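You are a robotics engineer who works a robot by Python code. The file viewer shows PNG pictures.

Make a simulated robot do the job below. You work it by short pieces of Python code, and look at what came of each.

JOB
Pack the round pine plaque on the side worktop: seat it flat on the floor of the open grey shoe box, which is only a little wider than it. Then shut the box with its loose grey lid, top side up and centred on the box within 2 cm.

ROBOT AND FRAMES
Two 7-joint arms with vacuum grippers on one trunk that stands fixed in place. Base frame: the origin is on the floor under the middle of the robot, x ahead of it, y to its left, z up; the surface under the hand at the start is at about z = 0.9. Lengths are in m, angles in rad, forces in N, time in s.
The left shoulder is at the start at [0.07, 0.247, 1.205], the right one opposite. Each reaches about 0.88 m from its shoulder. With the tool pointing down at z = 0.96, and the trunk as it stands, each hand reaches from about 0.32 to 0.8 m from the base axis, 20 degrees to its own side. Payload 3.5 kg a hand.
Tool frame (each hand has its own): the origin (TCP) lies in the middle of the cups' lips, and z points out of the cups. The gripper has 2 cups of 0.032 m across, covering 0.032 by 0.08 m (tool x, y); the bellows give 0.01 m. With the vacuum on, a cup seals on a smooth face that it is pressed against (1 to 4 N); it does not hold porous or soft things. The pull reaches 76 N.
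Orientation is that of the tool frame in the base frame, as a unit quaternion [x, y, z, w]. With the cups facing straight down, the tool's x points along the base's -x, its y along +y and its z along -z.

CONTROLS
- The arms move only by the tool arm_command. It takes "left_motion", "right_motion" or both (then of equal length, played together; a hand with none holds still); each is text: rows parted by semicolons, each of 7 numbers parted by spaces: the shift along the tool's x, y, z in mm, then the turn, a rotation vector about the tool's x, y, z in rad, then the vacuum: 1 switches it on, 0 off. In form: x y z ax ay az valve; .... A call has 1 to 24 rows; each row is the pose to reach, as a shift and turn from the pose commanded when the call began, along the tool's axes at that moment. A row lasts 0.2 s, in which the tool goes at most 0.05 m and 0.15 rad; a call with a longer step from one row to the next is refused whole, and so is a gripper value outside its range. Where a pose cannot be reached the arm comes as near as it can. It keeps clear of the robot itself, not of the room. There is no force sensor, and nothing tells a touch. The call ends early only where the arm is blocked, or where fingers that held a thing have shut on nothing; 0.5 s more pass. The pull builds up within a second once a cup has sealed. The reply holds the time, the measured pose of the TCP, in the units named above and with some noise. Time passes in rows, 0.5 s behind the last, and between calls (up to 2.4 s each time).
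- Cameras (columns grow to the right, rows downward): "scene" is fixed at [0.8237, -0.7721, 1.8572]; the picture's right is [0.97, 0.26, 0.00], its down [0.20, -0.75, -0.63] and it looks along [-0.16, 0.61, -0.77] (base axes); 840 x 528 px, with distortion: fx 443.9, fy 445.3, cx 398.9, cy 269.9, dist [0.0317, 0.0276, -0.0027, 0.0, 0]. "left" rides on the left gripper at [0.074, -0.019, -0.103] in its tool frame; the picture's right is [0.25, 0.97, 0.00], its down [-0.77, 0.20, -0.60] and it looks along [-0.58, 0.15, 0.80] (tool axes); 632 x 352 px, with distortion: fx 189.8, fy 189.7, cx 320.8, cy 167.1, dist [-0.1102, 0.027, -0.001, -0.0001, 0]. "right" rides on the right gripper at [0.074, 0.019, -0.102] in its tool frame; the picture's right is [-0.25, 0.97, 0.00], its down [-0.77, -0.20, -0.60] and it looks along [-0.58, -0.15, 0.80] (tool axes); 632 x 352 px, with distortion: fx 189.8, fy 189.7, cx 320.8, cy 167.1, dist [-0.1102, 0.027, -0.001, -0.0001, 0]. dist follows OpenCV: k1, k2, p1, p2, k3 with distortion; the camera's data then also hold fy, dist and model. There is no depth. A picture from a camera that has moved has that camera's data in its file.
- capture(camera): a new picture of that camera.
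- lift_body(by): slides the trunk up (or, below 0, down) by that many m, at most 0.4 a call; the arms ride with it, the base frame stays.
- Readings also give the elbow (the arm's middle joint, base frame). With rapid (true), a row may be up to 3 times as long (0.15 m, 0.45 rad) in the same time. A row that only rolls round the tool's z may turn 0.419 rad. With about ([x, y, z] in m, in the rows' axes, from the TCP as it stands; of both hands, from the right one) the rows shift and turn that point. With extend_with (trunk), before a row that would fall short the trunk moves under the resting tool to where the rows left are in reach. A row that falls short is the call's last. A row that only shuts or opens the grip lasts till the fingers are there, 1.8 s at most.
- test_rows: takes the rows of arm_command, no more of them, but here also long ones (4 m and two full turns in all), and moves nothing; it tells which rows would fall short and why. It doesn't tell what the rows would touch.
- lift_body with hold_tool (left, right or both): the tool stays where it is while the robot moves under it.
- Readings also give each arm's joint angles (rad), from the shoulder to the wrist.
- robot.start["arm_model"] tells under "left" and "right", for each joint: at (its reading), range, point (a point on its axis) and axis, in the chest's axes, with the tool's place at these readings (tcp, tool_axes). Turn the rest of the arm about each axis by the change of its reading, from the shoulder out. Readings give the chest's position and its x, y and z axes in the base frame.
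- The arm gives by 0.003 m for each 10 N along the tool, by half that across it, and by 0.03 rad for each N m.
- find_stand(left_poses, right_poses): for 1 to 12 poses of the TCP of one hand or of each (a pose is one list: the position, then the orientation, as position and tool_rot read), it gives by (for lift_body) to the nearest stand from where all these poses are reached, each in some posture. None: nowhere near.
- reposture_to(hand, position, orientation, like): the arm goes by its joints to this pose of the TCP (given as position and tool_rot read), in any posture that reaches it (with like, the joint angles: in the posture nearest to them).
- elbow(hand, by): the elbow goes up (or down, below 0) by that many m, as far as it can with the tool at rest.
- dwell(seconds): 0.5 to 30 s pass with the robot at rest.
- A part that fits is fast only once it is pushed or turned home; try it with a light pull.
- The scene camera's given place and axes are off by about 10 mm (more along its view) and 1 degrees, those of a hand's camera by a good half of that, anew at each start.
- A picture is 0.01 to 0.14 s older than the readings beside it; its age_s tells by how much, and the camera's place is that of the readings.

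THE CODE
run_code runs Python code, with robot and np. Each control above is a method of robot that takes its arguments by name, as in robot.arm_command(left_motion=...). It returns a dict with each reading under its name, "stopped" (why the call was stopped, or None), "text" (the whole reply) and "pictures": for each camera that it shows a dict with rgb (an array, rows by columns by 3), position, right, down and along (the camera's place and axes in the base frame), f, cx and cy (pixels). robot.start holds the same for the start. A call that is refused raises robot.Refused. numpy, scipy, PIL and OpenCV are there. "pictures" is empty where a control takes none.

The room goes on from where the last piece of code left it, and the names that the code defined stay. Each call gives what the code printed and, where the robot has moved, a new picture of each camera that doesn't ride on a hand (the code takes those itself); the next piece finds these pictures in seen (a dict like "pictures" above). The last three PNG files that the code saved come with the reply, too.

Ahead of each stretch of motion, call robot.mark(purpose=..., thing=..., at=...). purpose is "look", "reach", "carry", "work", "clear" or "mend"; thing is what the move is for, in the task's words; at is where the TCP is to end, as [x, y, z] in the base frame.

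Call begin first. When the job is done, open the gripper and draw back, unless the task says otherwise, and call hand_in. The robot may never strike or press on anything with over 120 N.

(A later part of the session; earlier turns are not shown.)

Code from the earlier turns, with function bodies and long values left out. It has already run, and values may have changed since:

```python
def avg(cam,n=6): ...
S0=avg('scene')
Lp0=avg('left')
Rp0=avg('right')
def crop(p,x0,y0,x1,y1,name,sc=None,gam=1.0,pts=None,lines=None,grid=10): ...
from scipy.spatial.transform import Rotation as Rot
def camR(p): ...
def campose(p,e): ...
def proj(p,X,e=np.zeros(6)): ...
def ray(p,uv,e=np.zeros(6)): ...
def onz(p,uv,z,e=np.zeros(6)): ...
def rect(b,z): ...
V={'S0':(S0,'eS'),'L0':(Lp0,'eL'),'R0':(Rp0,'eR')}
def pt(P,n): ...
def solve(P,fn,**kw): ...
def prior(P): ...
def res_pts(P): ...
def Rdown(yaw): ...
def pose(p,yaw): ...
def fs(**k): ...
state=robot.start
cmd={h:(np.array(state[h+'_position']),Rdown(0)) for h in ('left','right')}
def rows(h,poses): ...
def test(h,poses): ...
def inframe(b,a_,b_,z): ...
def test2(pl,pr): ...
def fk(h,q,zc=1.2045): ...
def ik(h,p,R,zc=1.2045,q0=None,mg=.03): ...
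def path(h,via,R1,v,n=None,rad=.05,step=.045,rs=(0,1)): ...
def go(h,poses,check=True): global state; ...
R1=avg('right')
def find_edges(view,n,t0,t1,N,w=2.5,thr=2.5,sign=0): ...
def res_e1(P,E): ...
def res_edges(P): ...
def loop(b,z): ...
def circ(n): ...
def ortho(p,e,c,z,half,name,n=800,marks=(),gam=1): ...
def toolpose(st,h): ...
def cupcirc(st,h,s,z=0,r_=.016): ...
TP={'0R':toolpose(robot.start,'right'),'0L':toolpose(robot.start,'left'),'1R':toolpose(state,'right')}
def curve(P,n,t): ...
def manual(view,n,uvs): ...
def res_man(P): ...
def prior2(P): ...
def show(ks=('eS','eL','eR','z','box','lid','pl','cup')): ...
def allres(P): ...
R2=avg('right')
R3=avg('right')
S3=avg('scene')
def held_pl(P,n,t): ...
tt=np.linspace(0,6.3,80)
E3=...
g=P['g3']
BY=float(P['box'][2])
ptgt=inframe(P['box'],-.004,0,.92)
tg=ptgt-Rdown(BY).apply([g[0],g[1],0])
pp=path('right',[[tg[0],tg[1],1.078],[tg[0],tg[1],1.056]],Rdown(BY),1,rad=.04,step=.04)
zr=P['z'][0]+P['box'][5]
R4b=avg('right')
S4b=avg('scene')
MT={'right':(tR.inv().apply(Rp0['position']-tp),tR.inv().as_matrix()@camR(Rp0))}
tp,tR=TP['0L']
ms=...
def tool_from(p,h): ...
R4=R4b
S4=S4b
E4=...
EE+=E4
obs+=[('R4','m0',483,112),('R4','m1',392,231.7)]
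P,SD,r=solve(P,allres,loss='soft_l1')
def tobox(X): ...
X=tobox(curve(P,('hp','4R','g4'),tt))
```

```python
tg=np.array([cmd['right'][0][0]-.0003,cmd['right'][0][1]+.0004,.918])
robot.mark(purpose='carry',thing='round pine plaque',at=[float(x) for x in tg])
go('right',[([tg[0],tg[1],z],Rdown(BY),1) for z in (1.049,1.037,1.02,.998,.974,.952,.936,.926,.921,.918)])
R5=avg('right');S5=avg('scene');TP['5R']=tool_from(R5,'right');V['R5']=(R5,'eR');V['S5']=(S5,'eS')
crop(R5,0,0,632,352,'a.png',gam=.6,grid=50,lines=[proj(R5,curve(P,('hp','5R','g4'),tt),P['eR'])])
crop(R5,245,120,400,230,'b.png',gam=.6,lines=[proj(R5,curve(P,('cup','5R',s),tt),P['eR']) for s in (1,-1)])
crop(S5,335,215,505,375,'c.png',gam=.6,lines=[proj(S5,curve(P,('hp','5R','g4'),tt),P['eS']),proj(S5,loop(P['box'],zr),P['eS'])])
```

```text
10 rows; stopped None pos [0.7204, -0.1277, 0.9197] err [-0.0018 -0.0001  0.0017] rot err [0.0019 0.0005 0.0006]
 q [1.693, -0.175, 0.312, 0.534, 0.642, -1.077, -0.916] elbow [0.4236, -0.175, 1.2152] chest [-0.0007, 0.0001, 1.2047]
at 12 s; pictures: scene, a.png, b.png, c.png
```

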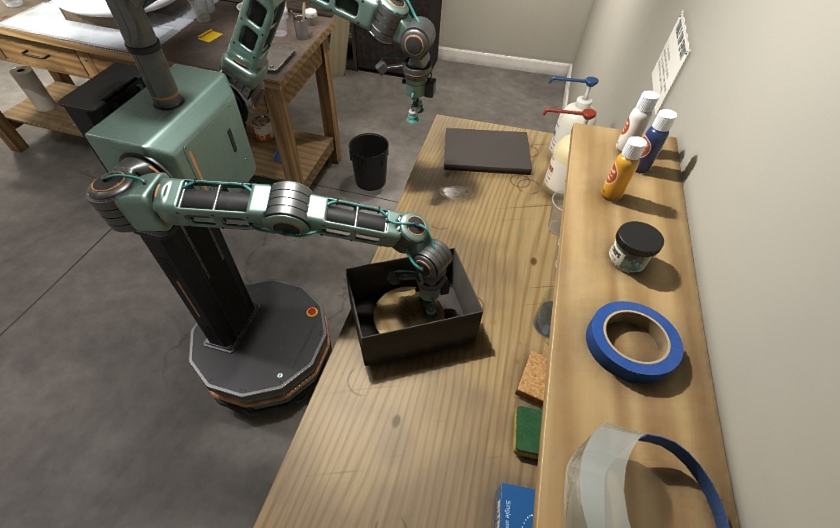

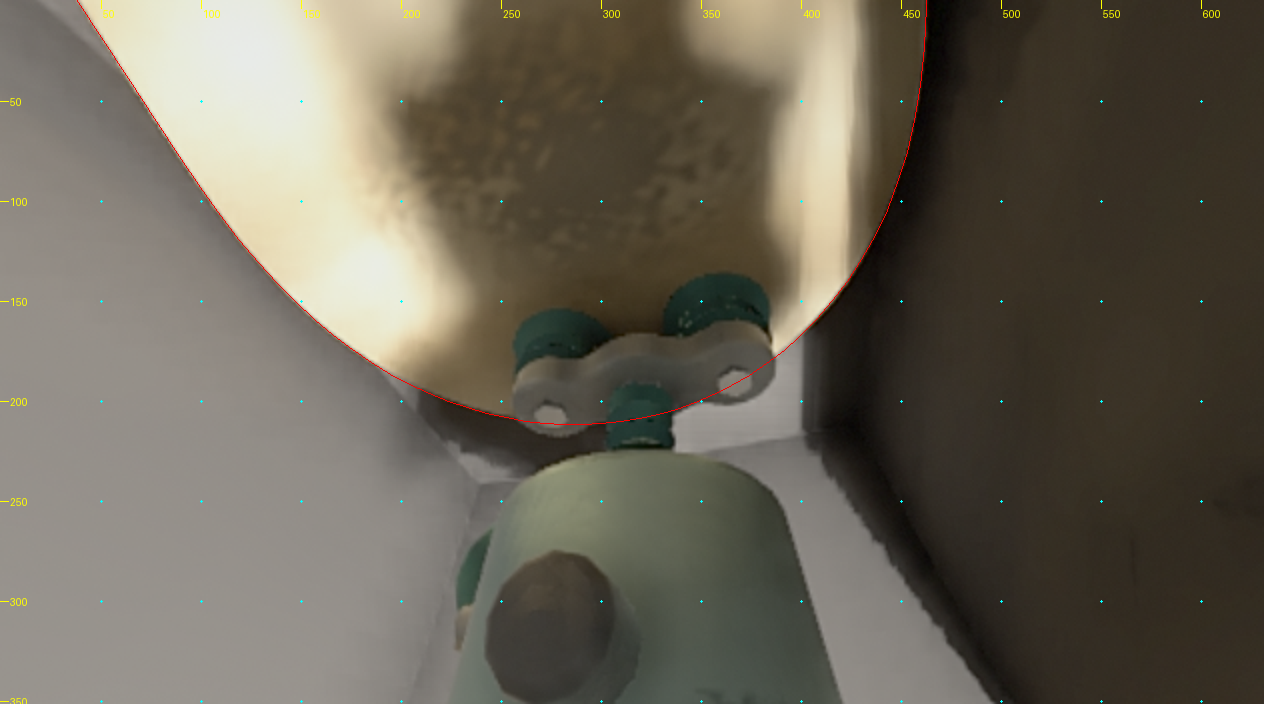

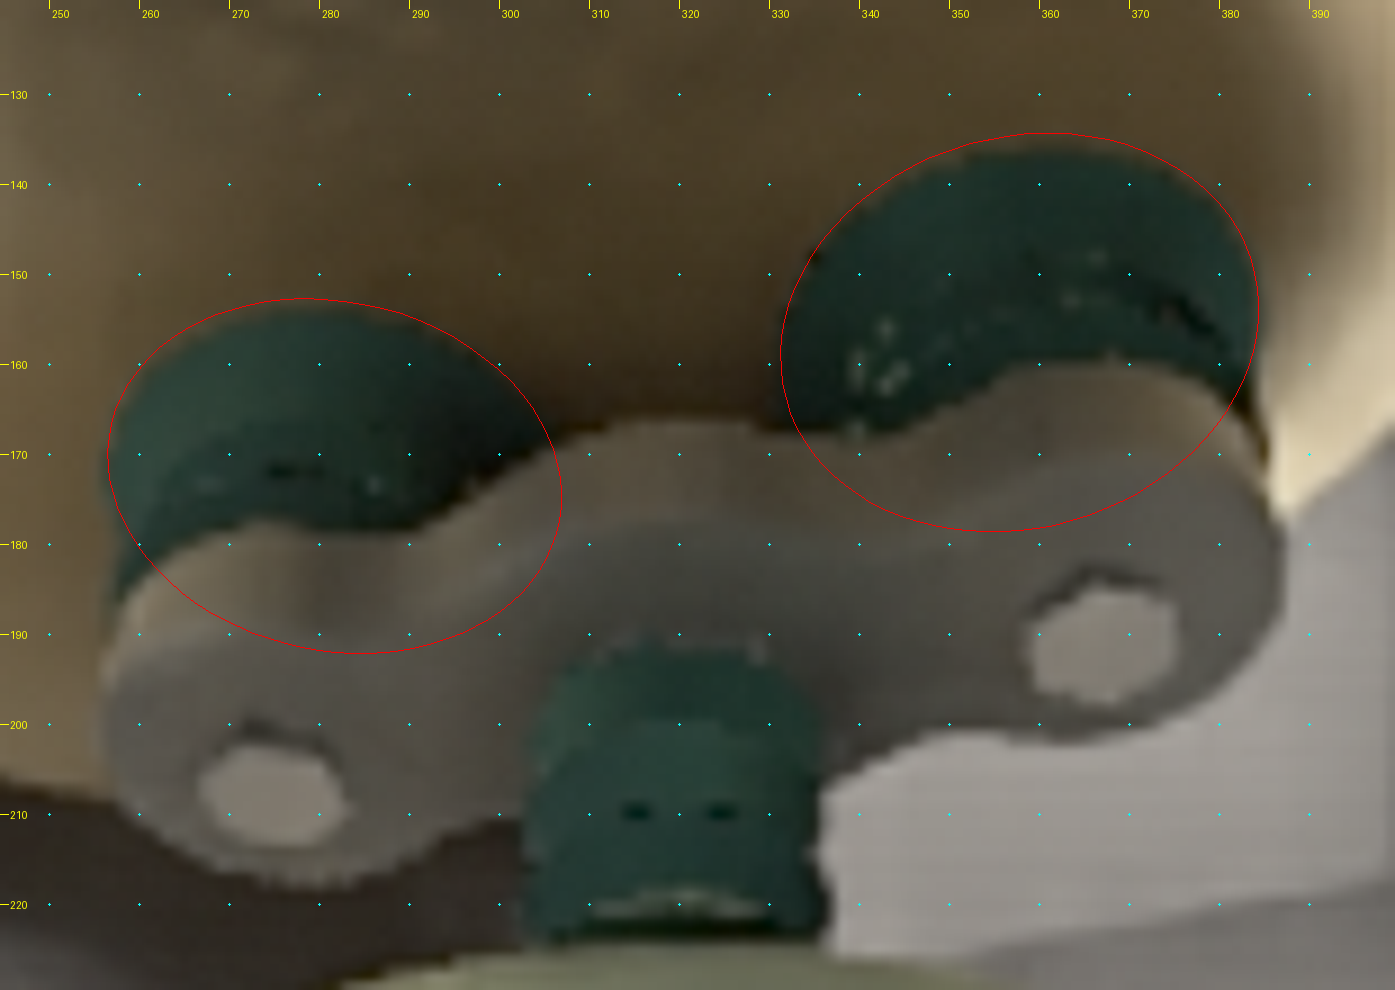

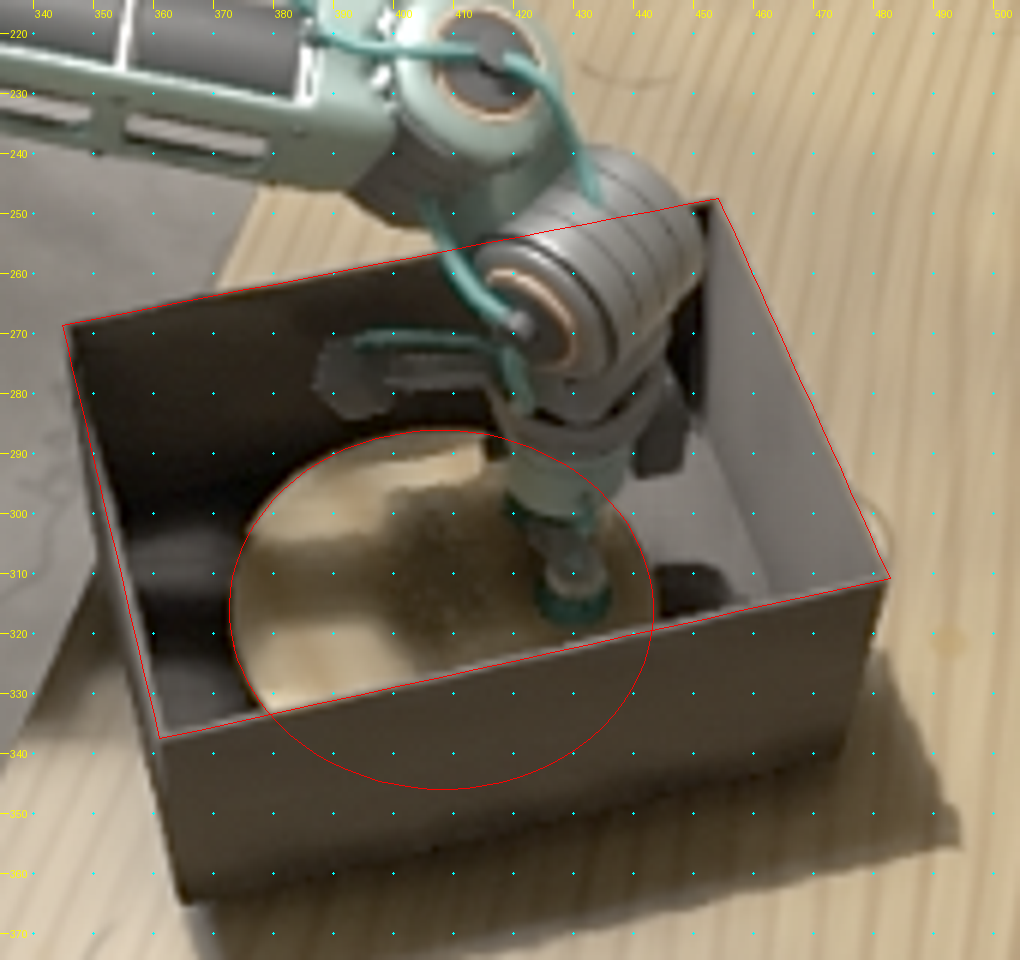

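```python
tg=np.array([cmd['right'][0][0],cmd['right'][0][1],.9155])
robot.mark(purpose='carry',thing='round pine plaque',at=[float(x) for x in tg])
go('right',[(tg,Rdown(BY),1)])
R5b=avg('right',2)
crop(R5b,245,120,400,230,'b.png',gam=.6,lines=[proj(R5,curve(P,('cup','5R',s),tt),P['eR']) for s in (1,-1)])
wait=[.63,-.22,1.16]
robot.mark(purpose='clear',thing='round pine plaque',at=wait)
go('right',[(tg,Rdown(BY),0)]*4+path('right',[[tg[0],tg[1],1.12],wait],Rdown(BY),0,rad=.07))
R6=avg('right');S6=avg('scene');TP['6R']=tool_from(R6,'right');V['R6']=(R6,'eR');V['S6']=(S6,'eS')
X=curve(P,('hp','5R','g4'),tt);X[:,2]=.9195
crop(R6,0,0,632,352,'a.png',gam=.6,grid=50,lines=[proj(R6,X,P['eR']),proj(R6,loop(P['box'],zr),P['eR'])])
crop(S6,335,215,505,375,'c.png',gam=.6,lines=[proj(S6,X,P['eS'])])
for p_ in ((.62,.06),(.63,.07),(.64,.08),(.65,.088),(.66,.06),(.61,.1)):
    print(p_,ik('right',np.r_[p_,.92],Rdown(BY),q0=state['right_joint angles'],mg=.05))
```

```text
1 rows; stopped None pos [0.7204, -0.1277, 0.9195] err [-0.0018 -0.0001  0.004 ] rot err [ 0.0005 -0.0019  0.0006]
 q [1.693, -0.175, 0.312, 0.534, 0.642, -1.075, -0.916] elbow [0.4236, -0.175, 1.2152] chest [-0.0008, 0.0003, 1.2047]
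14 rows; stopped None pos [0.6305, -0.2212, 1.1587] err [ 0.0005 -0.0012 -0.0013] rot err [0.0019 0.0005 0.0044]
 q [2.37, 0.131, 0.483, 1.239, 0.915, -1.033, -1.108] elbow [0.3375, -0.2791, 1.4426] chest [0.0002, 0.0004, 1.2049]
(0.62, 0.06) (array([ 1.7742, -0.3514,  0.7735,  0.7859,  1.0017, -0.7234, -0.8355]), np.float64(0.003830262495648644))
(0.63, 0.07) (array([ 1.7716, -0.3514,  0.7714,  0.7764,  0.9758, -0.7204, -0.8248]), np.float64(0.01421051479616366))
(0.64, 0.08) (array([ 1.7706, -0.3514,  0.7651,  0.7698,  0.9441, -0.7199, -0.8089]), np.float64(0.024621529146248423))
(0.65, 0.088) (array([ 1.7704, -0.3514,  0.7514,  0.7631,  0.9077, -0.7253, -0.7907]), np.float64(0.03396949005968289))
(0.66, 0.06) (array([ 1.783 , -0.3514,  0.6127,  0.7514,  0.7879, -0.8301, -0.7316]), np.float64(0.02373150630036755))
(0.61, 0.1) (array([ 1.7323, -0.3514,  0.9726,  0.7752,  1.1375, -0.5542, -0.8958]), np.float64(0.02083751418771393))
at 17 s; pictures: scene, b.png, a.png, c.png
```

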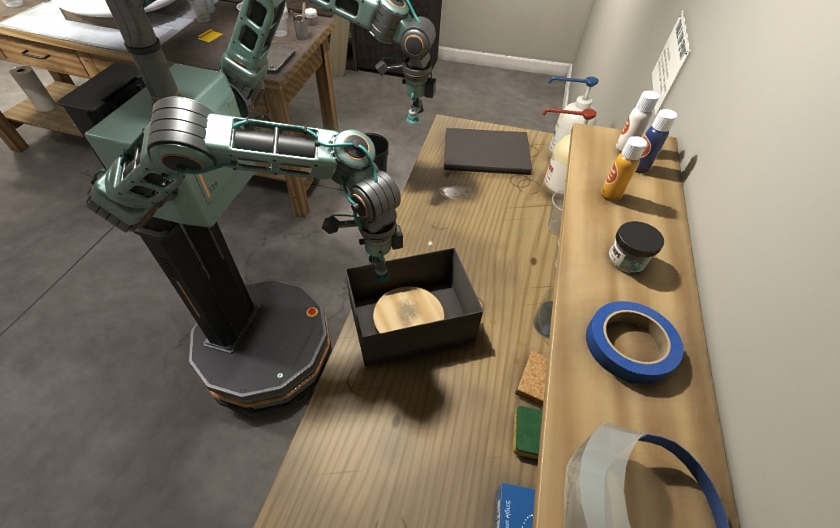

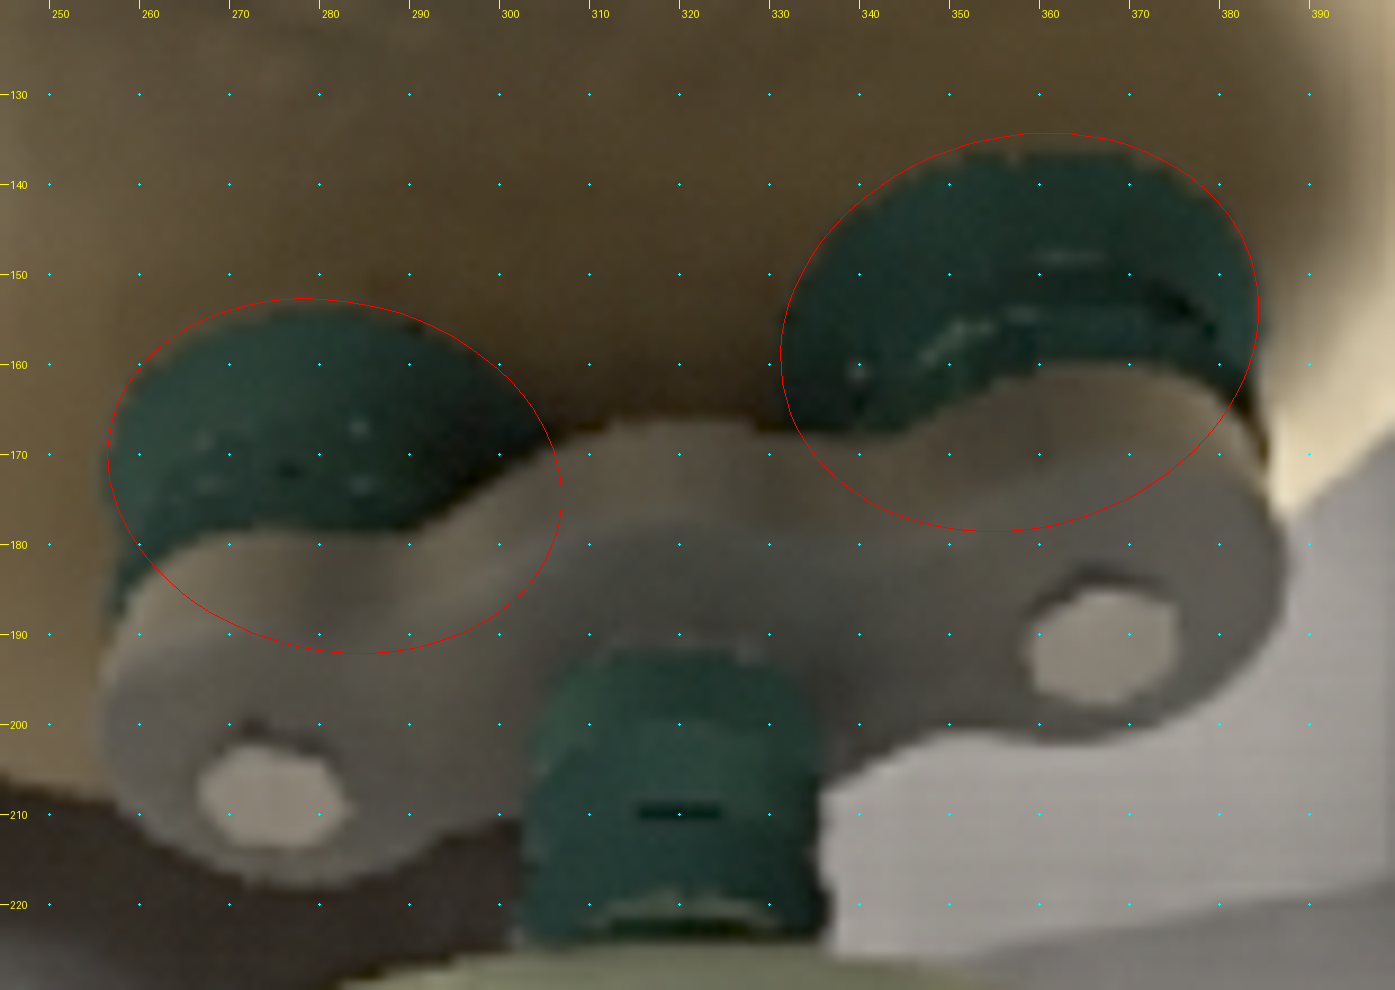

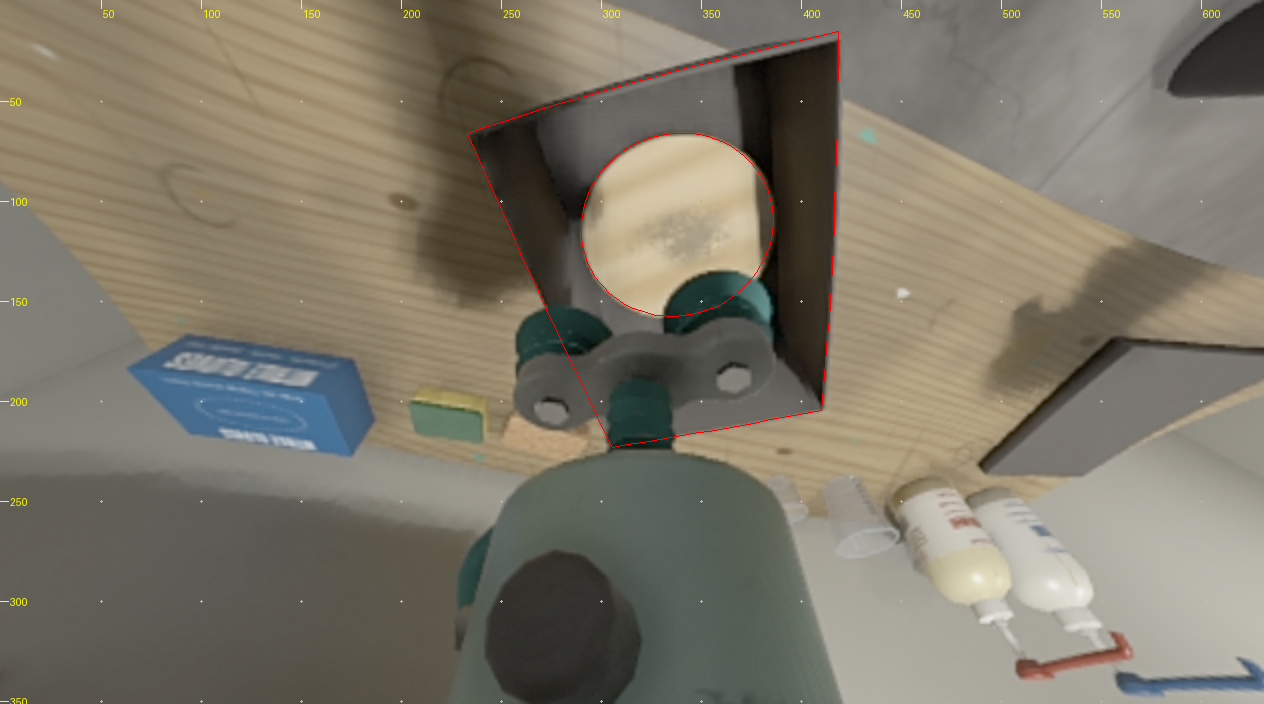

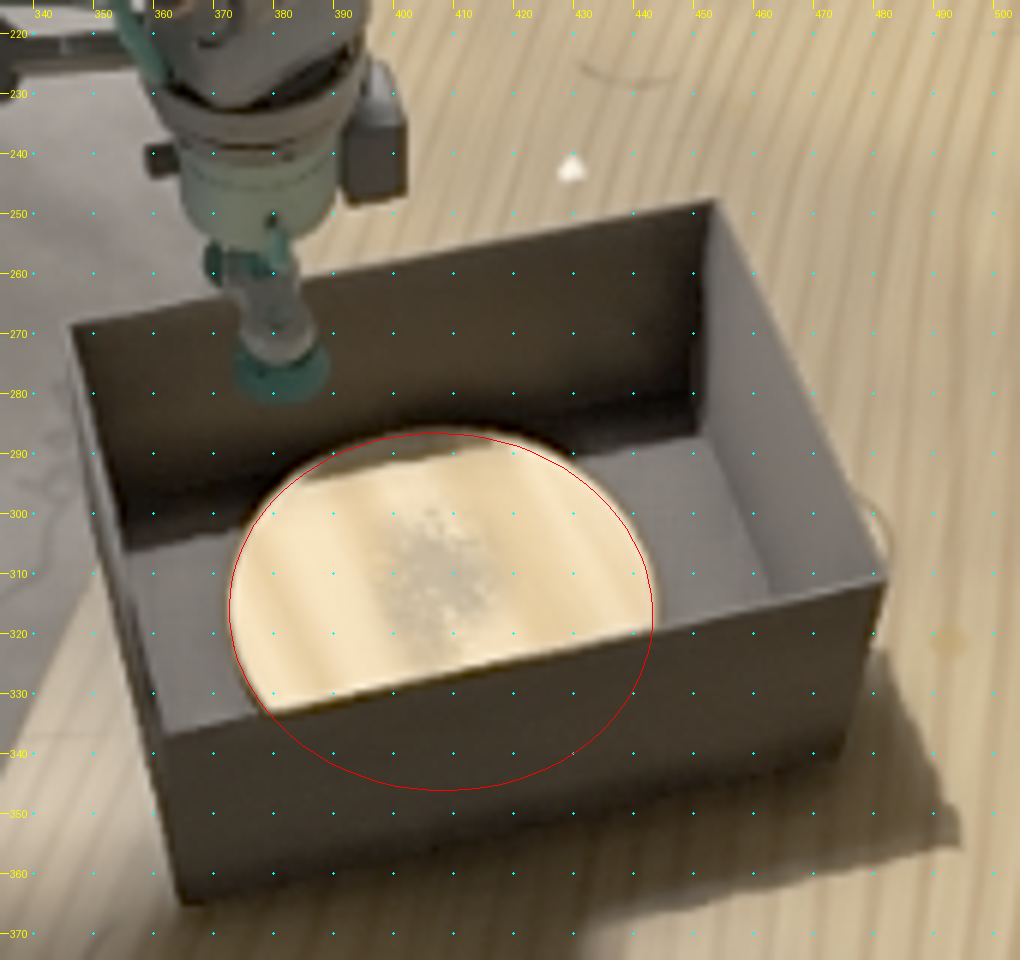

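```python
E6=[find_edges('R6',('bt0','bt1'),.3,.95,20,w=2),find_edges('R6',('bt1','bt2'),.05,.55,20,w=2),find_edges('R6',('bt2','bt3'),.6,.95,20,w=2),
    find_edges('R6',('lt1','lt2'),.1,.9,20,w=3),find_edges('R6',('lt0','lt1'),.4,.9,20,w=3)]
EE+=E6
obs+=[('R6','m0',451,146),('R6','m1',391.7,225),('R6','m2',433.7,67)]
P,SD,r=solve(P,allres,loss='soft_l1');show(('eS','eL','eR','z','box','lid'))
for E in E6:
    if len(E[2]): x=res_e1(P,E);print(E[0],E[1],len(x),round(np.median(x),2),round(x.std(),2))
zl=P['z'][0]+P['lid'][5];LY=P['lid'][2]-np.pi/2;BY=float(P['box'][2])
gl=inframe(P['lid'],-.09,-.015,zl-.005);print(gl,np.linalg.norm(gl[:2]-[.07,.247]))
mid=np.r_[inframe(P['box'],.085,.23,0)[:2],BY];sl=inframe(mid,-.09,-.015,zl-.003);print(mid,sl,rect(np.r_[mid,P['lid'][3:5]],0))
pp=path('left',[[gl[0],gl[1],1.03],gl],Rdown(LY),0,rad=.08,rs=(0,.87))
print(len(pp),np.array([p[0] for p in pp[-5:]]))
print(test('left',pp+[(gl+[-.01,-.01,.06],Rdown(LY),1),(sl+[0,.02,.06],Rdown(BY-np.pi/2),1),(sl,Rdown(BY-np.pi/2),1)]))
for a_,b_ in ((-.04,-.015),(-.03,-.01),(-.02,0)):
    gr=inframe(mid,a_,b_,zl-.005)
    print(gr,test('right',[(gr+[0,0,.17],Rdown(BY),0),(gr+[0,0,.08],Rdown(BY),0),(gr,Rdown(BY),0)]),ik('right',gr,Rdown(BY),q0=state['right_joint angles'],mg=.05))
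```

```text
eS [ 0.0086 -0.0046  0.0001 -0.0036 -0.0125 -0.0265] [0.0019 0.002  0.002  0.0012 0.0017 0.0011]
eL [ 0.0046  0.0005 -0.0028 -0.0017 -0.0088  0.0002] [0.0003 0.0015 0.002  0.0016 0.0015 0.0012]
eR [-0.0014  0.0016  0.0102  0.0079  0.017  -0.0022] [0.0002 0.0015 0.0019 0.001  0.0009 0.0008]
z [0.9003] [0.0025]
box [ 0.6873 -0.1644  0.5443  0.2782  0.1964  0.1293] [0.0002 0.0002 0.0011 0.0003 0.0003 0.0005]
lid [0.7536 0.58   0.2012 0.292  0.2112 0.0241] [0.0009 0.0017 0.0035 0.0009 0.0011 0.0008]
R6 ('bt0', 'bt1') 20 0.54 0.22
R6 ('bt1', 'bt2') 20 0.15 0.14
R6 ('bt2', 'bt3') 20 0.1 0.47
R6 ('lt1', 'lt2') 20 0.11 0.23
R6 ('lt0', 'lt1') 20 0.11 0.15
[0.6684 0.5473 0.9194] 0.6695076969545044
[0.6409 0.0764 0.5443] [0.5717 0.0169 0.9214] [[ 0.4614  0.0911  0.    ]
 [ 0.7111  0.2423  0.    ]
 [ 0.8205  0.0617  0.    ]
 [ 0.5707 -0.0895  0.    ]]
14 [[0.6612 0.5255 1.029 ]
 [0.6663 0.5409 0.9957]
 [0.6683 0.547  0.9592]
 [0.6684 0.5473 0.9327]
 [0.6684 0.5473 0.9194]]
every row is in reach
[0.6145 0.0428 0.9194] every row is in reach (array([ 1.847 , -0.314 ,  0.6833,  0.9452,  0.8296, -0.7456, -0.6826]), np.float64(1.3956998246757665e-05))
[0.6204 0.0523 0.9194] every row is in reach (array([ 1.8022, -0.3514,  0.6974,  0.8297,  0.9055, -0.7709, -0.7591]), np.float64(0.00018778375781393575))
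[0.6238 0.066  0.9194] right hand would fall short: row 1, 2 (row 1: the arm would meet the robot's body; short by 0.021 m and 0.0 rad; another posture of the arm reaches the last pose; with extend_with the robot looks for a place from which the rows are in reach) (array([ 1.7697, -0.3514,  0.7827,  0.7798,  0.9992, -0.7134, -0.8363]), np.float64(0.009012166522972879))
at 17 s; pictures: scene
```

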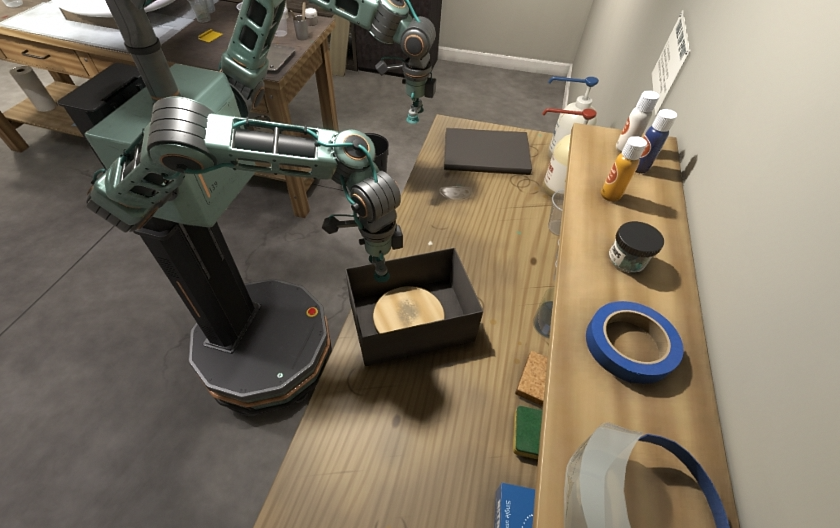

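```python
gl[2]=.9185
robot.mark(purpose='reach',thing='grey lid',at=[float(x) for x in gl])
pp=path('left',[[gl[0],gl[1],1.03],gl+[0,0,.007]],Rdown(LY),0,rad=.08,rs=(0,.89))+[(gl,Rdown(LY),1)]*3
go('left',pp)
L1=avg('left');S7=avg('scene');TP['1L']=tool_from(L1,'left');V['L1']=(L1,'eL');V['S7']=(S7,'eS')
def vis(p,X,e):
    c,R=campose(p,e);Y=(X-c)@R;ok=(Y[:,2]>0)&(np.hypot(Y[:,0],Y[:,1])<2.3*Y[:,2]);uv=proj(p,X,e)
    return [uv[i:i+2] for i in range(len(X)-1) if ok[i] and ok[i+1]]
crop(L1,0,0,632,352,'a.png',gam=.7,grid=50,lines=vis(L1,loop(P['lid'],zl),P['eL']))
crop(L1,245,120,400,230,'b.png',gam=.6,lines=[proj(L1,curve(P,('cup','1L',s),tt),P['eL']) for s in (1,-1)])
```

```text
16 rows; stopped None pos [0.6693, 0.5478, 0.9221] err [0.0009 0.0005 0.0036] rot err [-0.0031  0.0025  0.0029]
 q [1.669, 0.476, -0.239, 0.464, -0.497, -1.154, -1.401] elbow [0.3879, 0.4154, 1.2067] chest [-0.0007, -0.0001, 1.205]
at 20 s; pictures: scene, a.png, b.png
```

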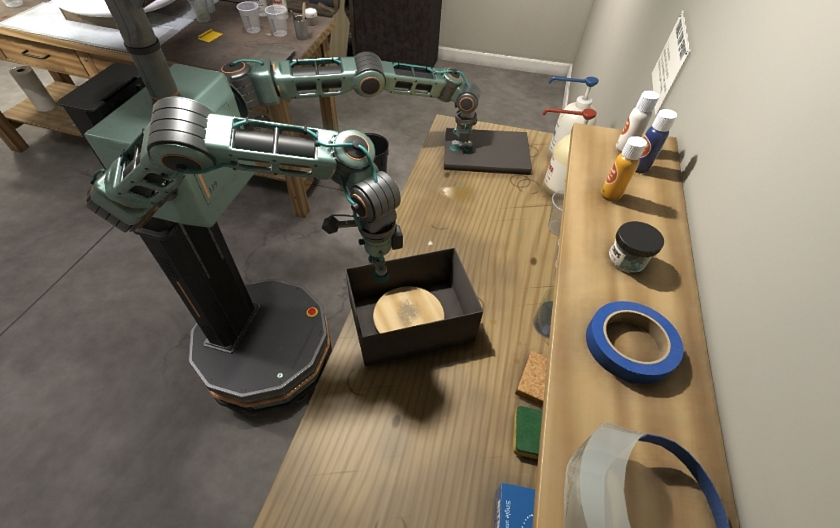

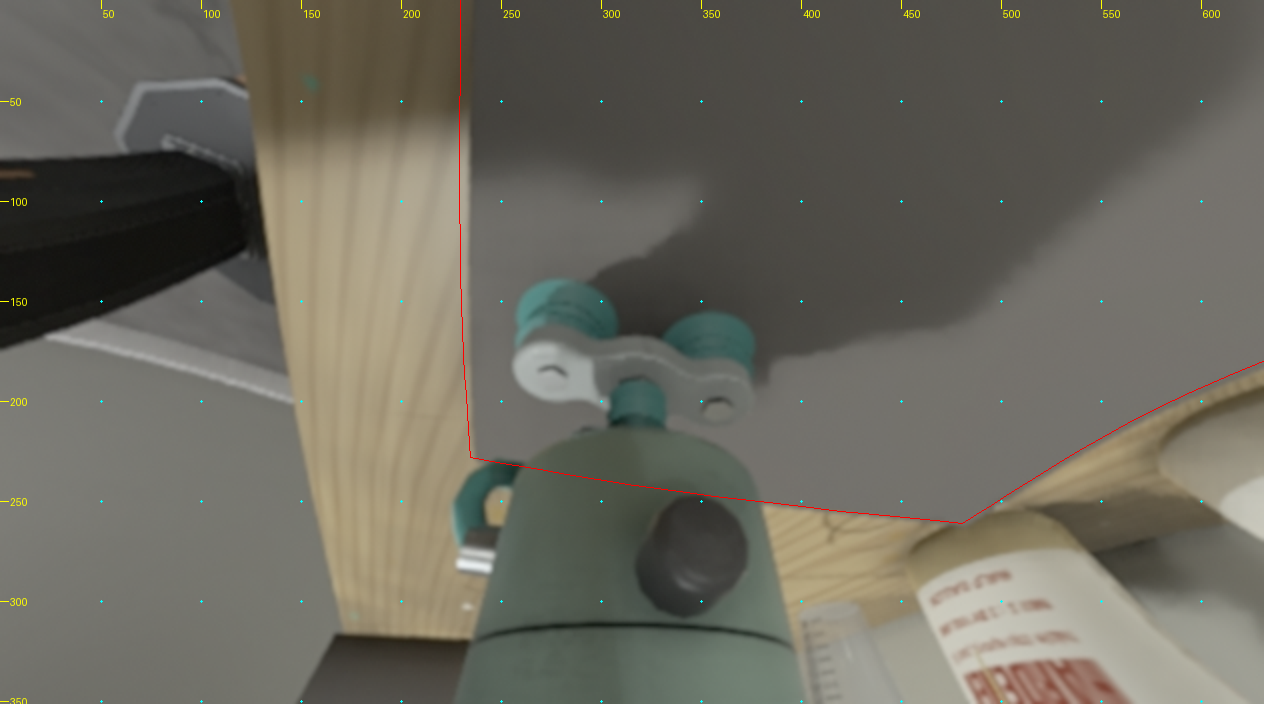

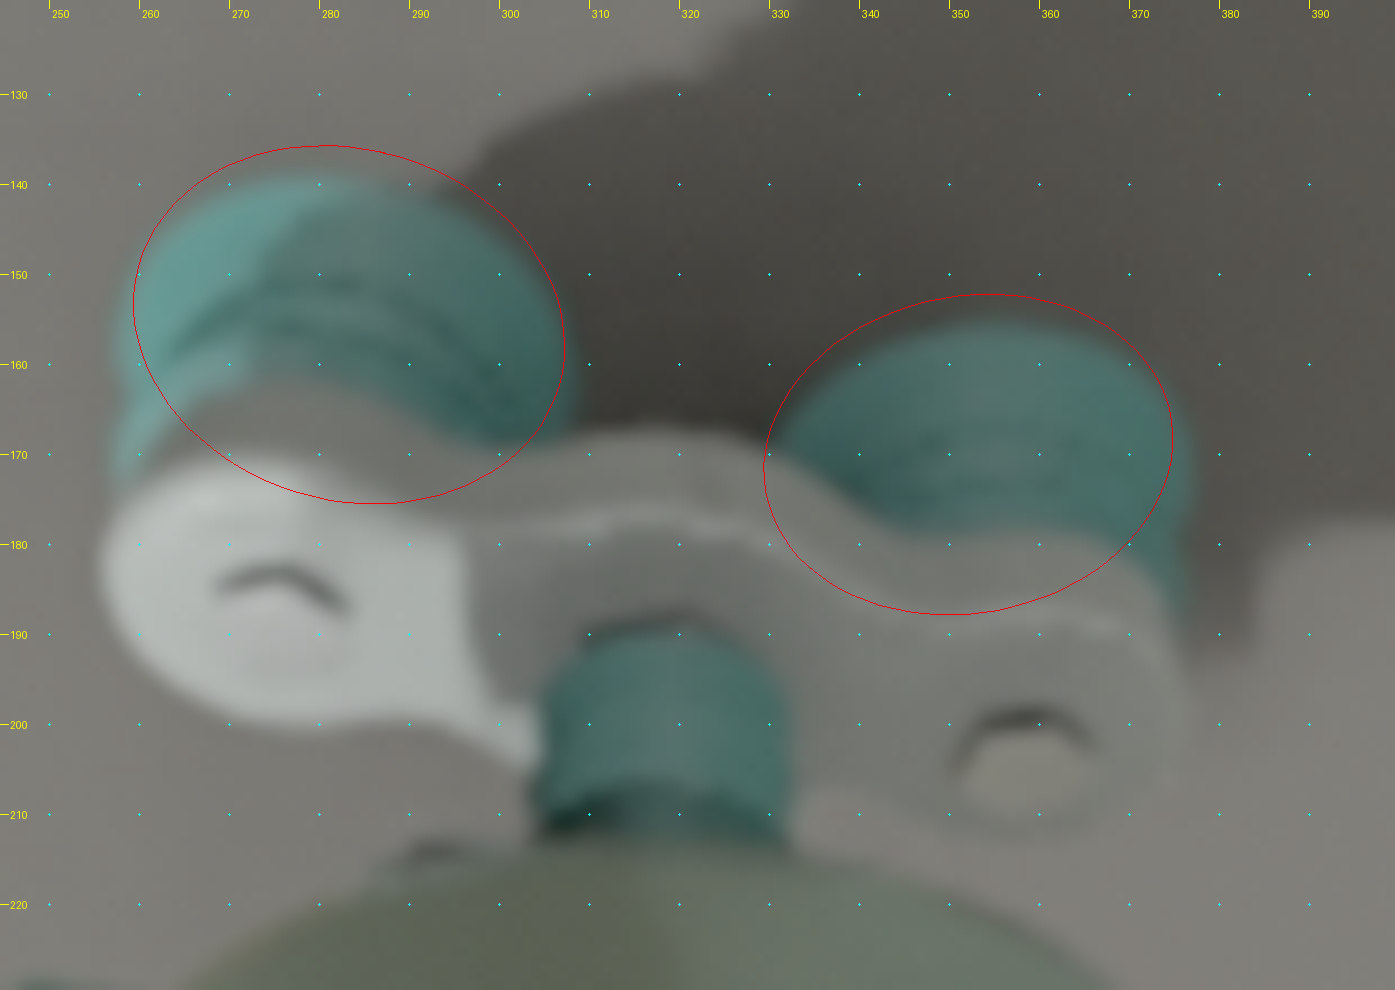

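```python
E7=[find_edges('L1',('lt3','lt0'),.05,.8,20,w=7),find_edges('L1',('lt2','lt3'),.04,.45,20,w=4),find_edges('L1',('lt1','lt2'),.35,.95,20,w=5)]
EE+=E7
P,SD,r=solve(P,allres,loss='soft_l1');show(('eL','z','box','lid'))
for E in E7:
    if len(E[2]): x=res_e1(P,E);print(E[0],E[1],len(x),round(np.median(x),2),round(x.std(),2))
tp,tR=TP['1L'];zl=P['z'][0]+P['lid'][5]
lid_t=tR.inv().apply(np.r_[P['lid'][:2],zl]-tp);lid_R=tR.inv()*Rot.from_euler('z',P['lid'][2]);print(lid_t)
robot.mark(purpose='carry',thing='grey lid',at=[float(x) for x in sl])
go('left',path('left',[gl+[0,0,.05],gl+[-.02,-.03,.07]],Rdown(LY),1,rad=.035,step=.025))
L2=avg('left');S8=avg('scene');TP['2L']=tool_from(L2,'left');V['L2']=(L2,'eL');V['S8']=(S8,'eS')
def lidloop(tp,tR,lt,lR,z=0): return tp+tR.apply(lt+lR.apply(loop(np.r_[0,0,0,P['lid'][3:5]],z)))
X=lidloop(*TP['2L'],lid_t,lid_R)
crop(L2,0,0,632,352,'a.png',gam=.7,grid=50,lines=vis(L2,X,P['eL']))
crop(S8,415,85,565,205,'c.png',gam=.7,lines=[proj(S8,X,P['eS'])])
```

```text
eL [ 0.0047  0.0002 -0.0019 -0.0042 -0.0108  0.0013] [0.0003 0.0015 0.002  0.0011 0.001  0.0011]
z [0.9004] [0.0024]
box [ 0.6876 -0.1644  0.5437  0.2782  0.1965  0.1293] [0.0002 0.0002 0.001  0.0003 0.0003 0.0005]
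lid [0.7561 0.5789 0.1967 0.2908 0.2109 0.0246] [0.0003 0.0005 0.0023 0.0007 0.0009 0.0006]
L1 ('lt3', 'lt0') 19 -0.02 0.36
L1 ('lt2', 'lt3') 20 -0.07 0.6
L1 ('lt1', 'lt2') 20 0.12 0.6
[ 0.0118  0.0894 -0.0041]
6 rows; stopped None pos [0.6487, 0.5171, 0.9885] err [ 0.0003 -0.0002  0.    ] rot err [-0.0031  0.0025  0.0041]
 q [1.969, 0.34, -0.49, 0.88, -0.634, -0.998, -1.314] elbow [0.3871, 0.3797, 1.3089] chest [0.0, 0.0014, 1.205]
at 21 s; pictures: scene, a.png, c.png
```

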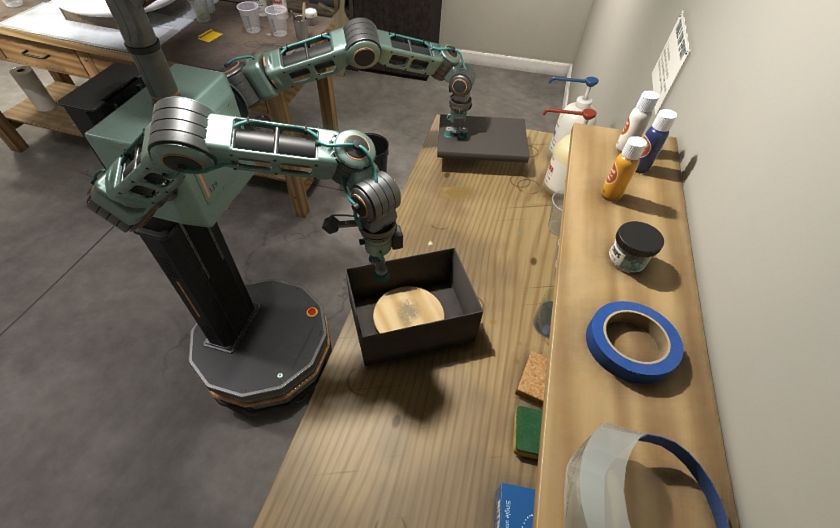

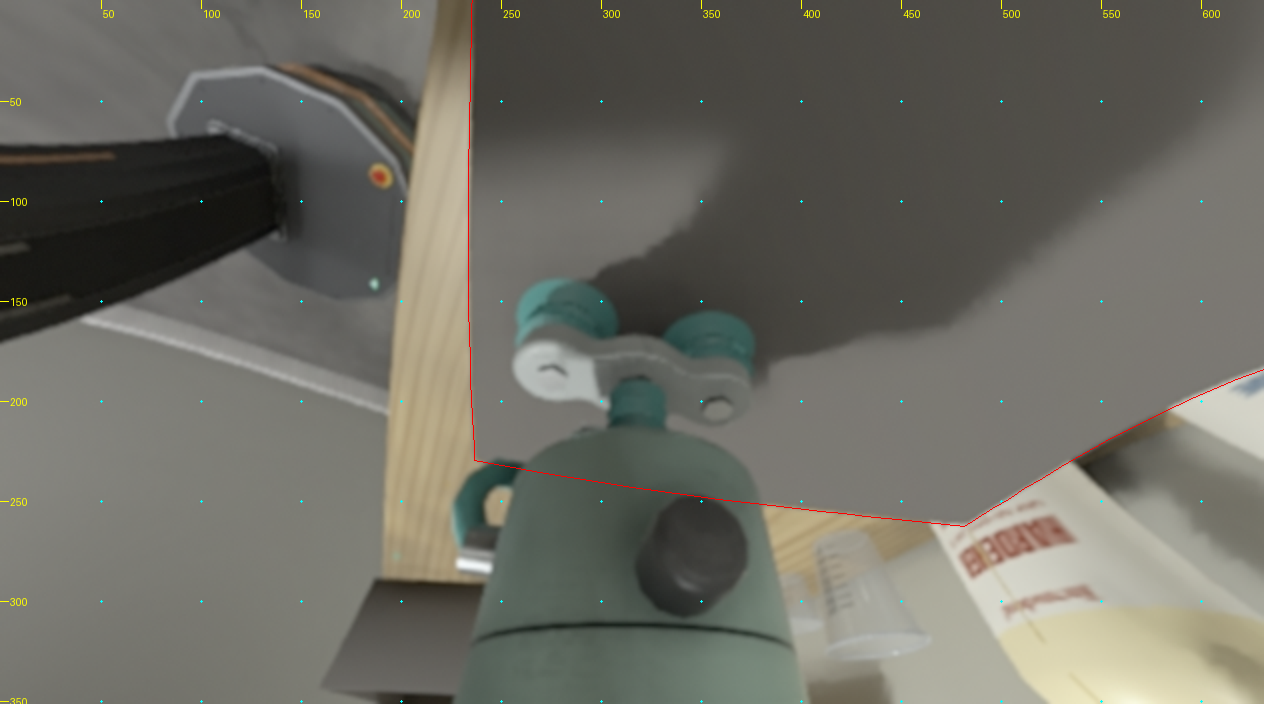

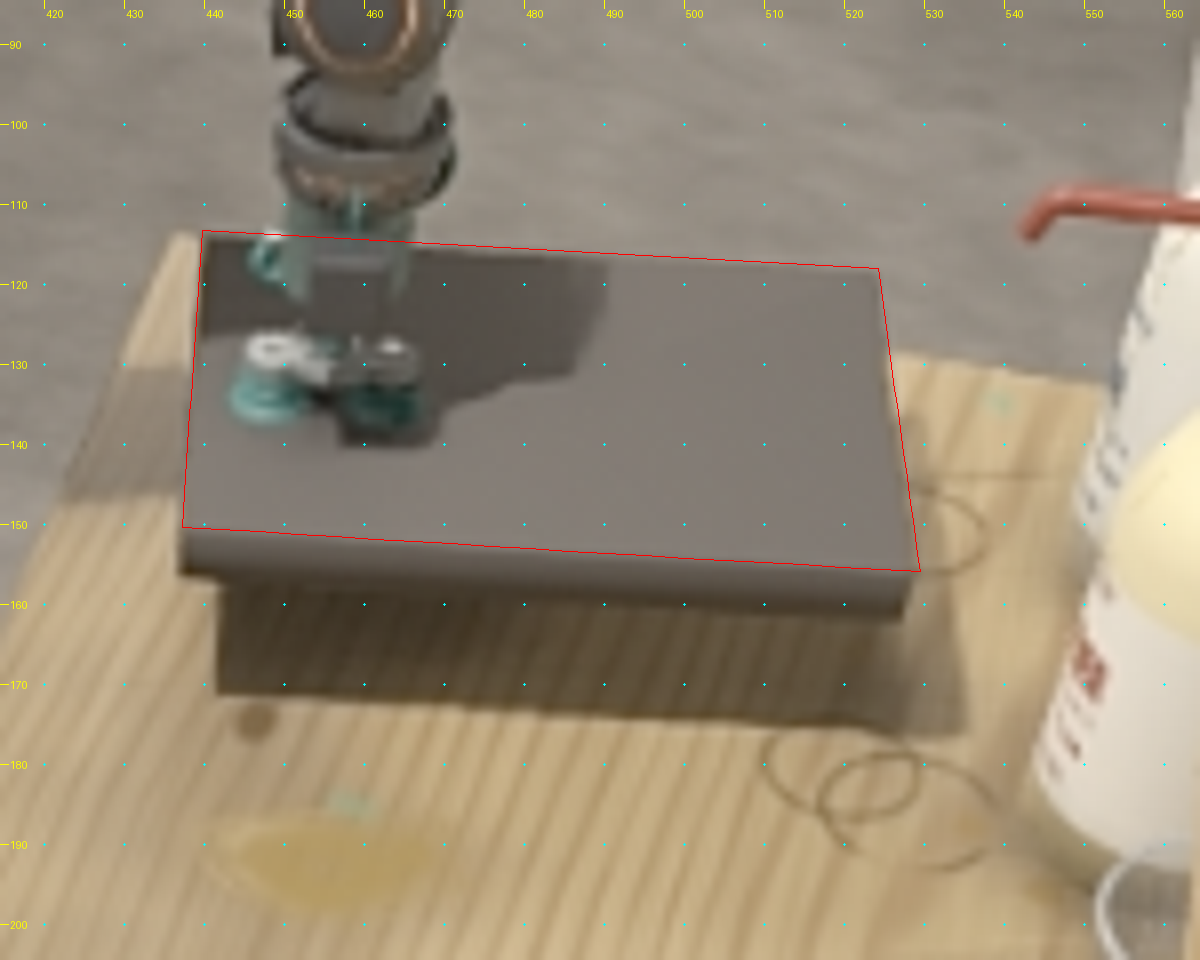

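```python
print(onz(S0,[(440,190),(470,192),(455,198),(456,186)],.9,P['eS']))
BY=float(P['box'][2]);mid=np.r_[inframe(P['box'],.085,.228,0)[:2],BY]
Rs=Rdown(LY+BY-P['lid'][2]);sl=np.r_[mid[:2],0]-Rs.apply([lid_t[0],lid_t[1],0]);sl[2]=.9195
pp=path('left',[[sl[0],sl[1],.985],sl+[0,0,.005]],Rs,1,rad=.055,rs=(0,.75))+[(sl,Rs,1)]
print([round(tobox(lidloop(p,R,lid_t,lid_R))[:,1].min()-.0983,3) for p,R,v in pp],[round(p[2],3) for p,R,v in pp])
robot.mark(purpose='carry',thing='grey lid',at=[float(x) for x in sl])
go('left',pp)
L3=avg('left');S9=avg('scene');R7=avg('right');TP['3L']=tool_from(L3,'left')
X=lidloop(*TP['3L'],lid_t,lid_R);print(X[::20])
crop(L3,0,0,632,352,'a.png',gam=.7,grid=50,lines=vis(L3,X,P['eL']))
crop(R7,0,0,632,352,'b.png',gam=.7,grid=50,lines=vis(R7,X,P['eR']))
```

```text
[[0.6475 0.3428 0.9   ]
 [0.7429 0.3616 0.9   ]
 [0.7023 0.3194 0.9   ]
 [0.6933 0.3773 0.9   ]]
[np.float64(0.328), np.float64(0.308), np.float64(0.281), np.float64(0.255), np.float64(0.228), np.float64(0.202), np.float64(0.176), np.float64(0.15), np.float64(0.124), np.float64(0.098), np.float64(0.064), np.float64(0.033), np.float64(0.024), np.float64(0.024), np.float64(0.024)] [np.float64(0.988), np.float64(0.988), np.float64(0.988), np.float64(0.988), np.float64(0.987), np.float64(0.987), np.float64(0.987), np.float64(0.986), np.float64(0.986), np.float64(0.986), np.float64(0.985), np.float64(0.97), np.float64(0.941), np.float64(0.924), np.float64(0.92)]
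15 rows; stopped None pos [0.5715, 0.0193, 0.9223] err [-0.0007  0.0013  0.0028] rot err [-0.0027 -0.0008  0.0004]
 q [2.112, -0.276, 0.377, 1.445, 0.229, -0.641, -0.735] elbow [0.3776, 0.1385, 1.3563] chest [-0.0, -0.0013, 1.2044]
[[ 0.4643  0.0921  0.9259]
 [ 0.7141  0.241   0.9266]
 [ 0.8221  0.0598  0.9266]
 [ 0.5723 -0.0891  0.9259]]
at 25 s; pictures: scene, a.png, b.png
```

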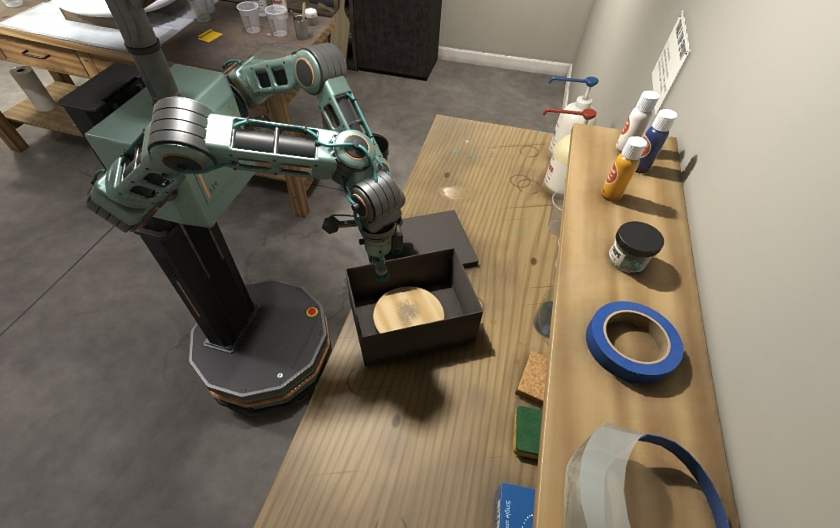

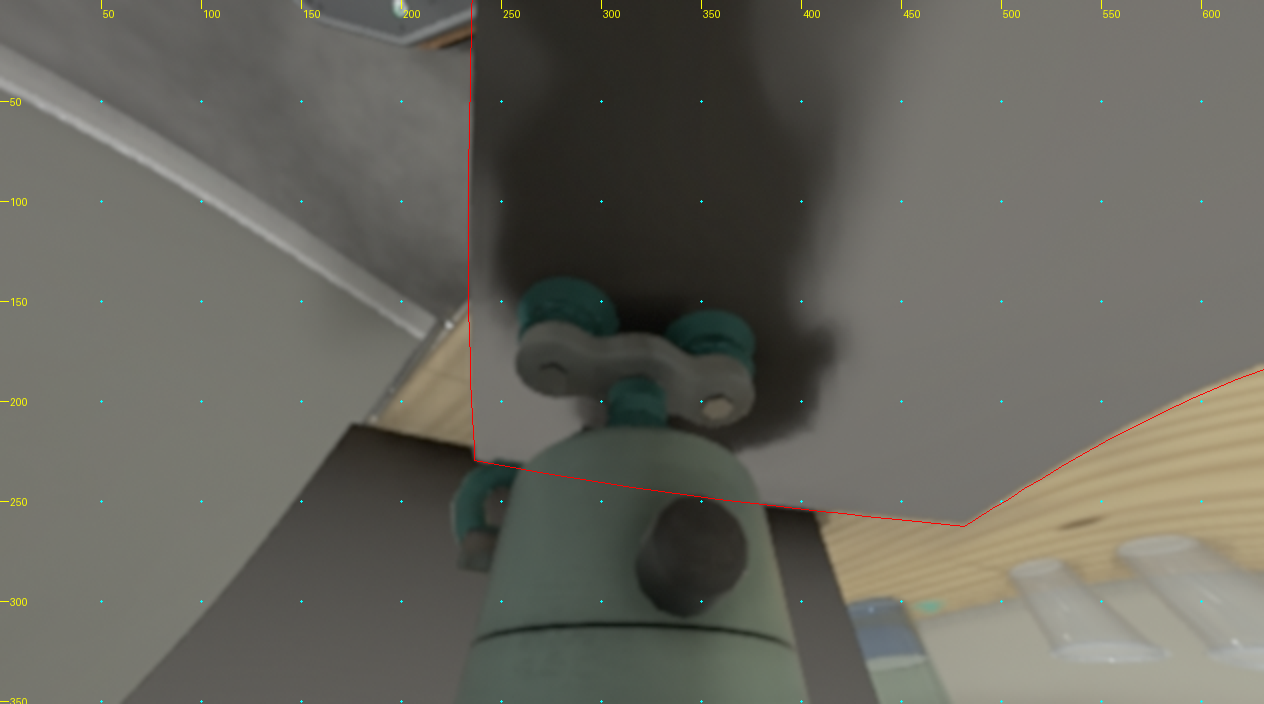

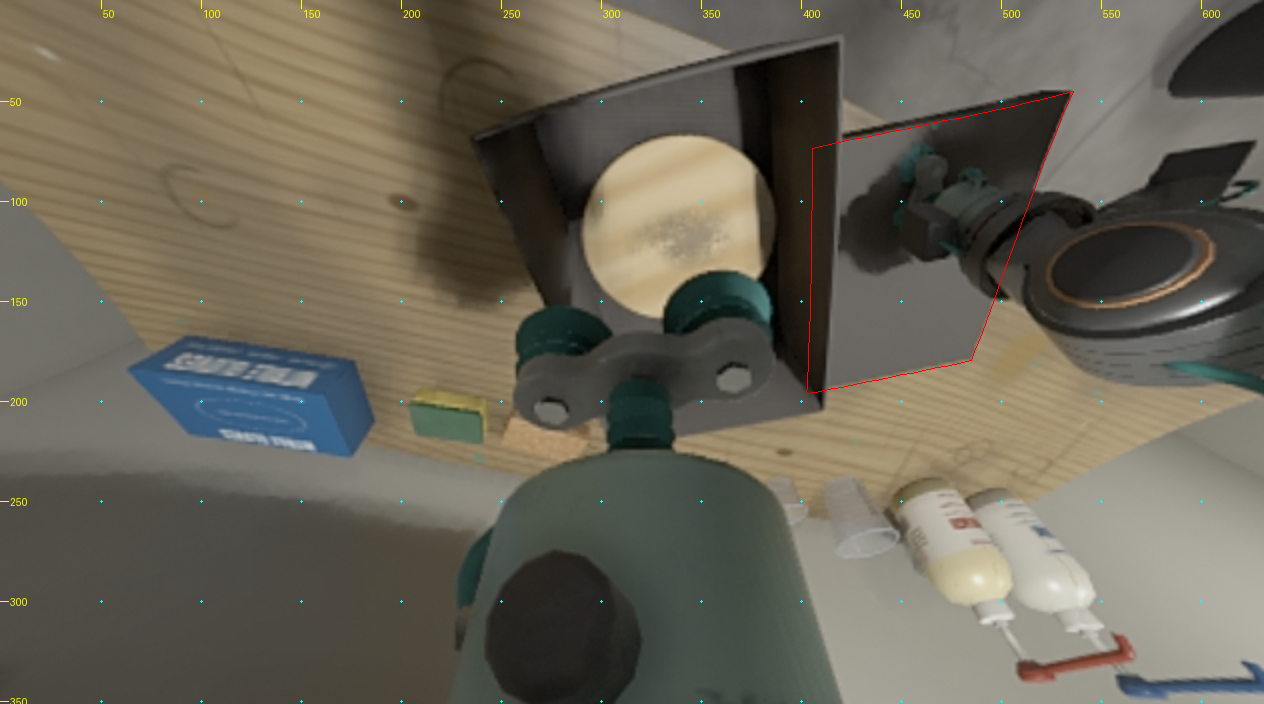

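```python
def simcam(h,p,R):
    base=dict(Lp0 if h=='left' else Rp0);M=R.as_matrix()@MT[h][1]
    base.update(position=np.array(p)+R.apply(MT[h][0]),right=M[:,0],down=M[:,1],along=M[:,2]);return base
park=[.54,.28,1.14]
for y_ in (-.3,-.5,-.7): print(y_,proj(simcam('left',park,Rdown(y_)),np.r_[rect(P['box'],1.06),rect(P['box'],.9)],P['eL']).round().tolist())
robot.mark(purpose='clear',thing='grey lid',at=park)
go('left',[(sl,Rs,0)]*4+path('left',[sl+[0,0,.1],park],Rdown(-.5),0,rad=.07,rs=(.12,1)))
L4=avg('left');S10=avg('scene');R8=avg('right')
V['L4']=(L4,'eL');V['S10']=(S10,'eS');V['R8']=(R8,'eR')
crop(L4,0,0,632,352,'a.png',gam=.7,grid=50,lines=vis(L4,X,P['eL'])+vis(L4,loop(P['box'],zr),P['eL']))
crop(R8,0,0,632,352,'b.png',gam=.7,grid=50,lines=vis(R8,X,P['eR']))
```

```text
-0.3 [[-158.0, 109.0], [175.0, 236.0], [135.0, 259.0], [-179.0, 196.0], [94.0, 89.0], [211.0, 181.0], [174.0, 208.0], [62.0, 140.0]]
-0.5 [[23.0, 178.0], [210.0, 251.0], [181.0, 276.0], [28.0, 233.0], [126.0, 130.0], [236.0, 195.0], [207.0, 225.0], [113.0, 178.0]]
-0.7 [[94.0, 213.0], [243.0, 262.0], [222.0, 287.0], [106.0, 257.0], [156.0, 161.0], [261.0, 205.0], [240.0, 237.0], [153.0, 205.0]]
15 rows; stopped None pos [0.539, 0.2799, 1.1387] err [-0.001  -0.0001 -0.0013] rot err [-0.001  -0.0039 -0.0055]
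 q [2.672, 0.169, 0.131, 1.763, 0.339, -0.892, -0.731] elbow [0.2575, 0.301, 1.5039] chest [0.0003, -0.0008, 1.2043]
at 29 s; pictures: scene, a.png, b.png
```

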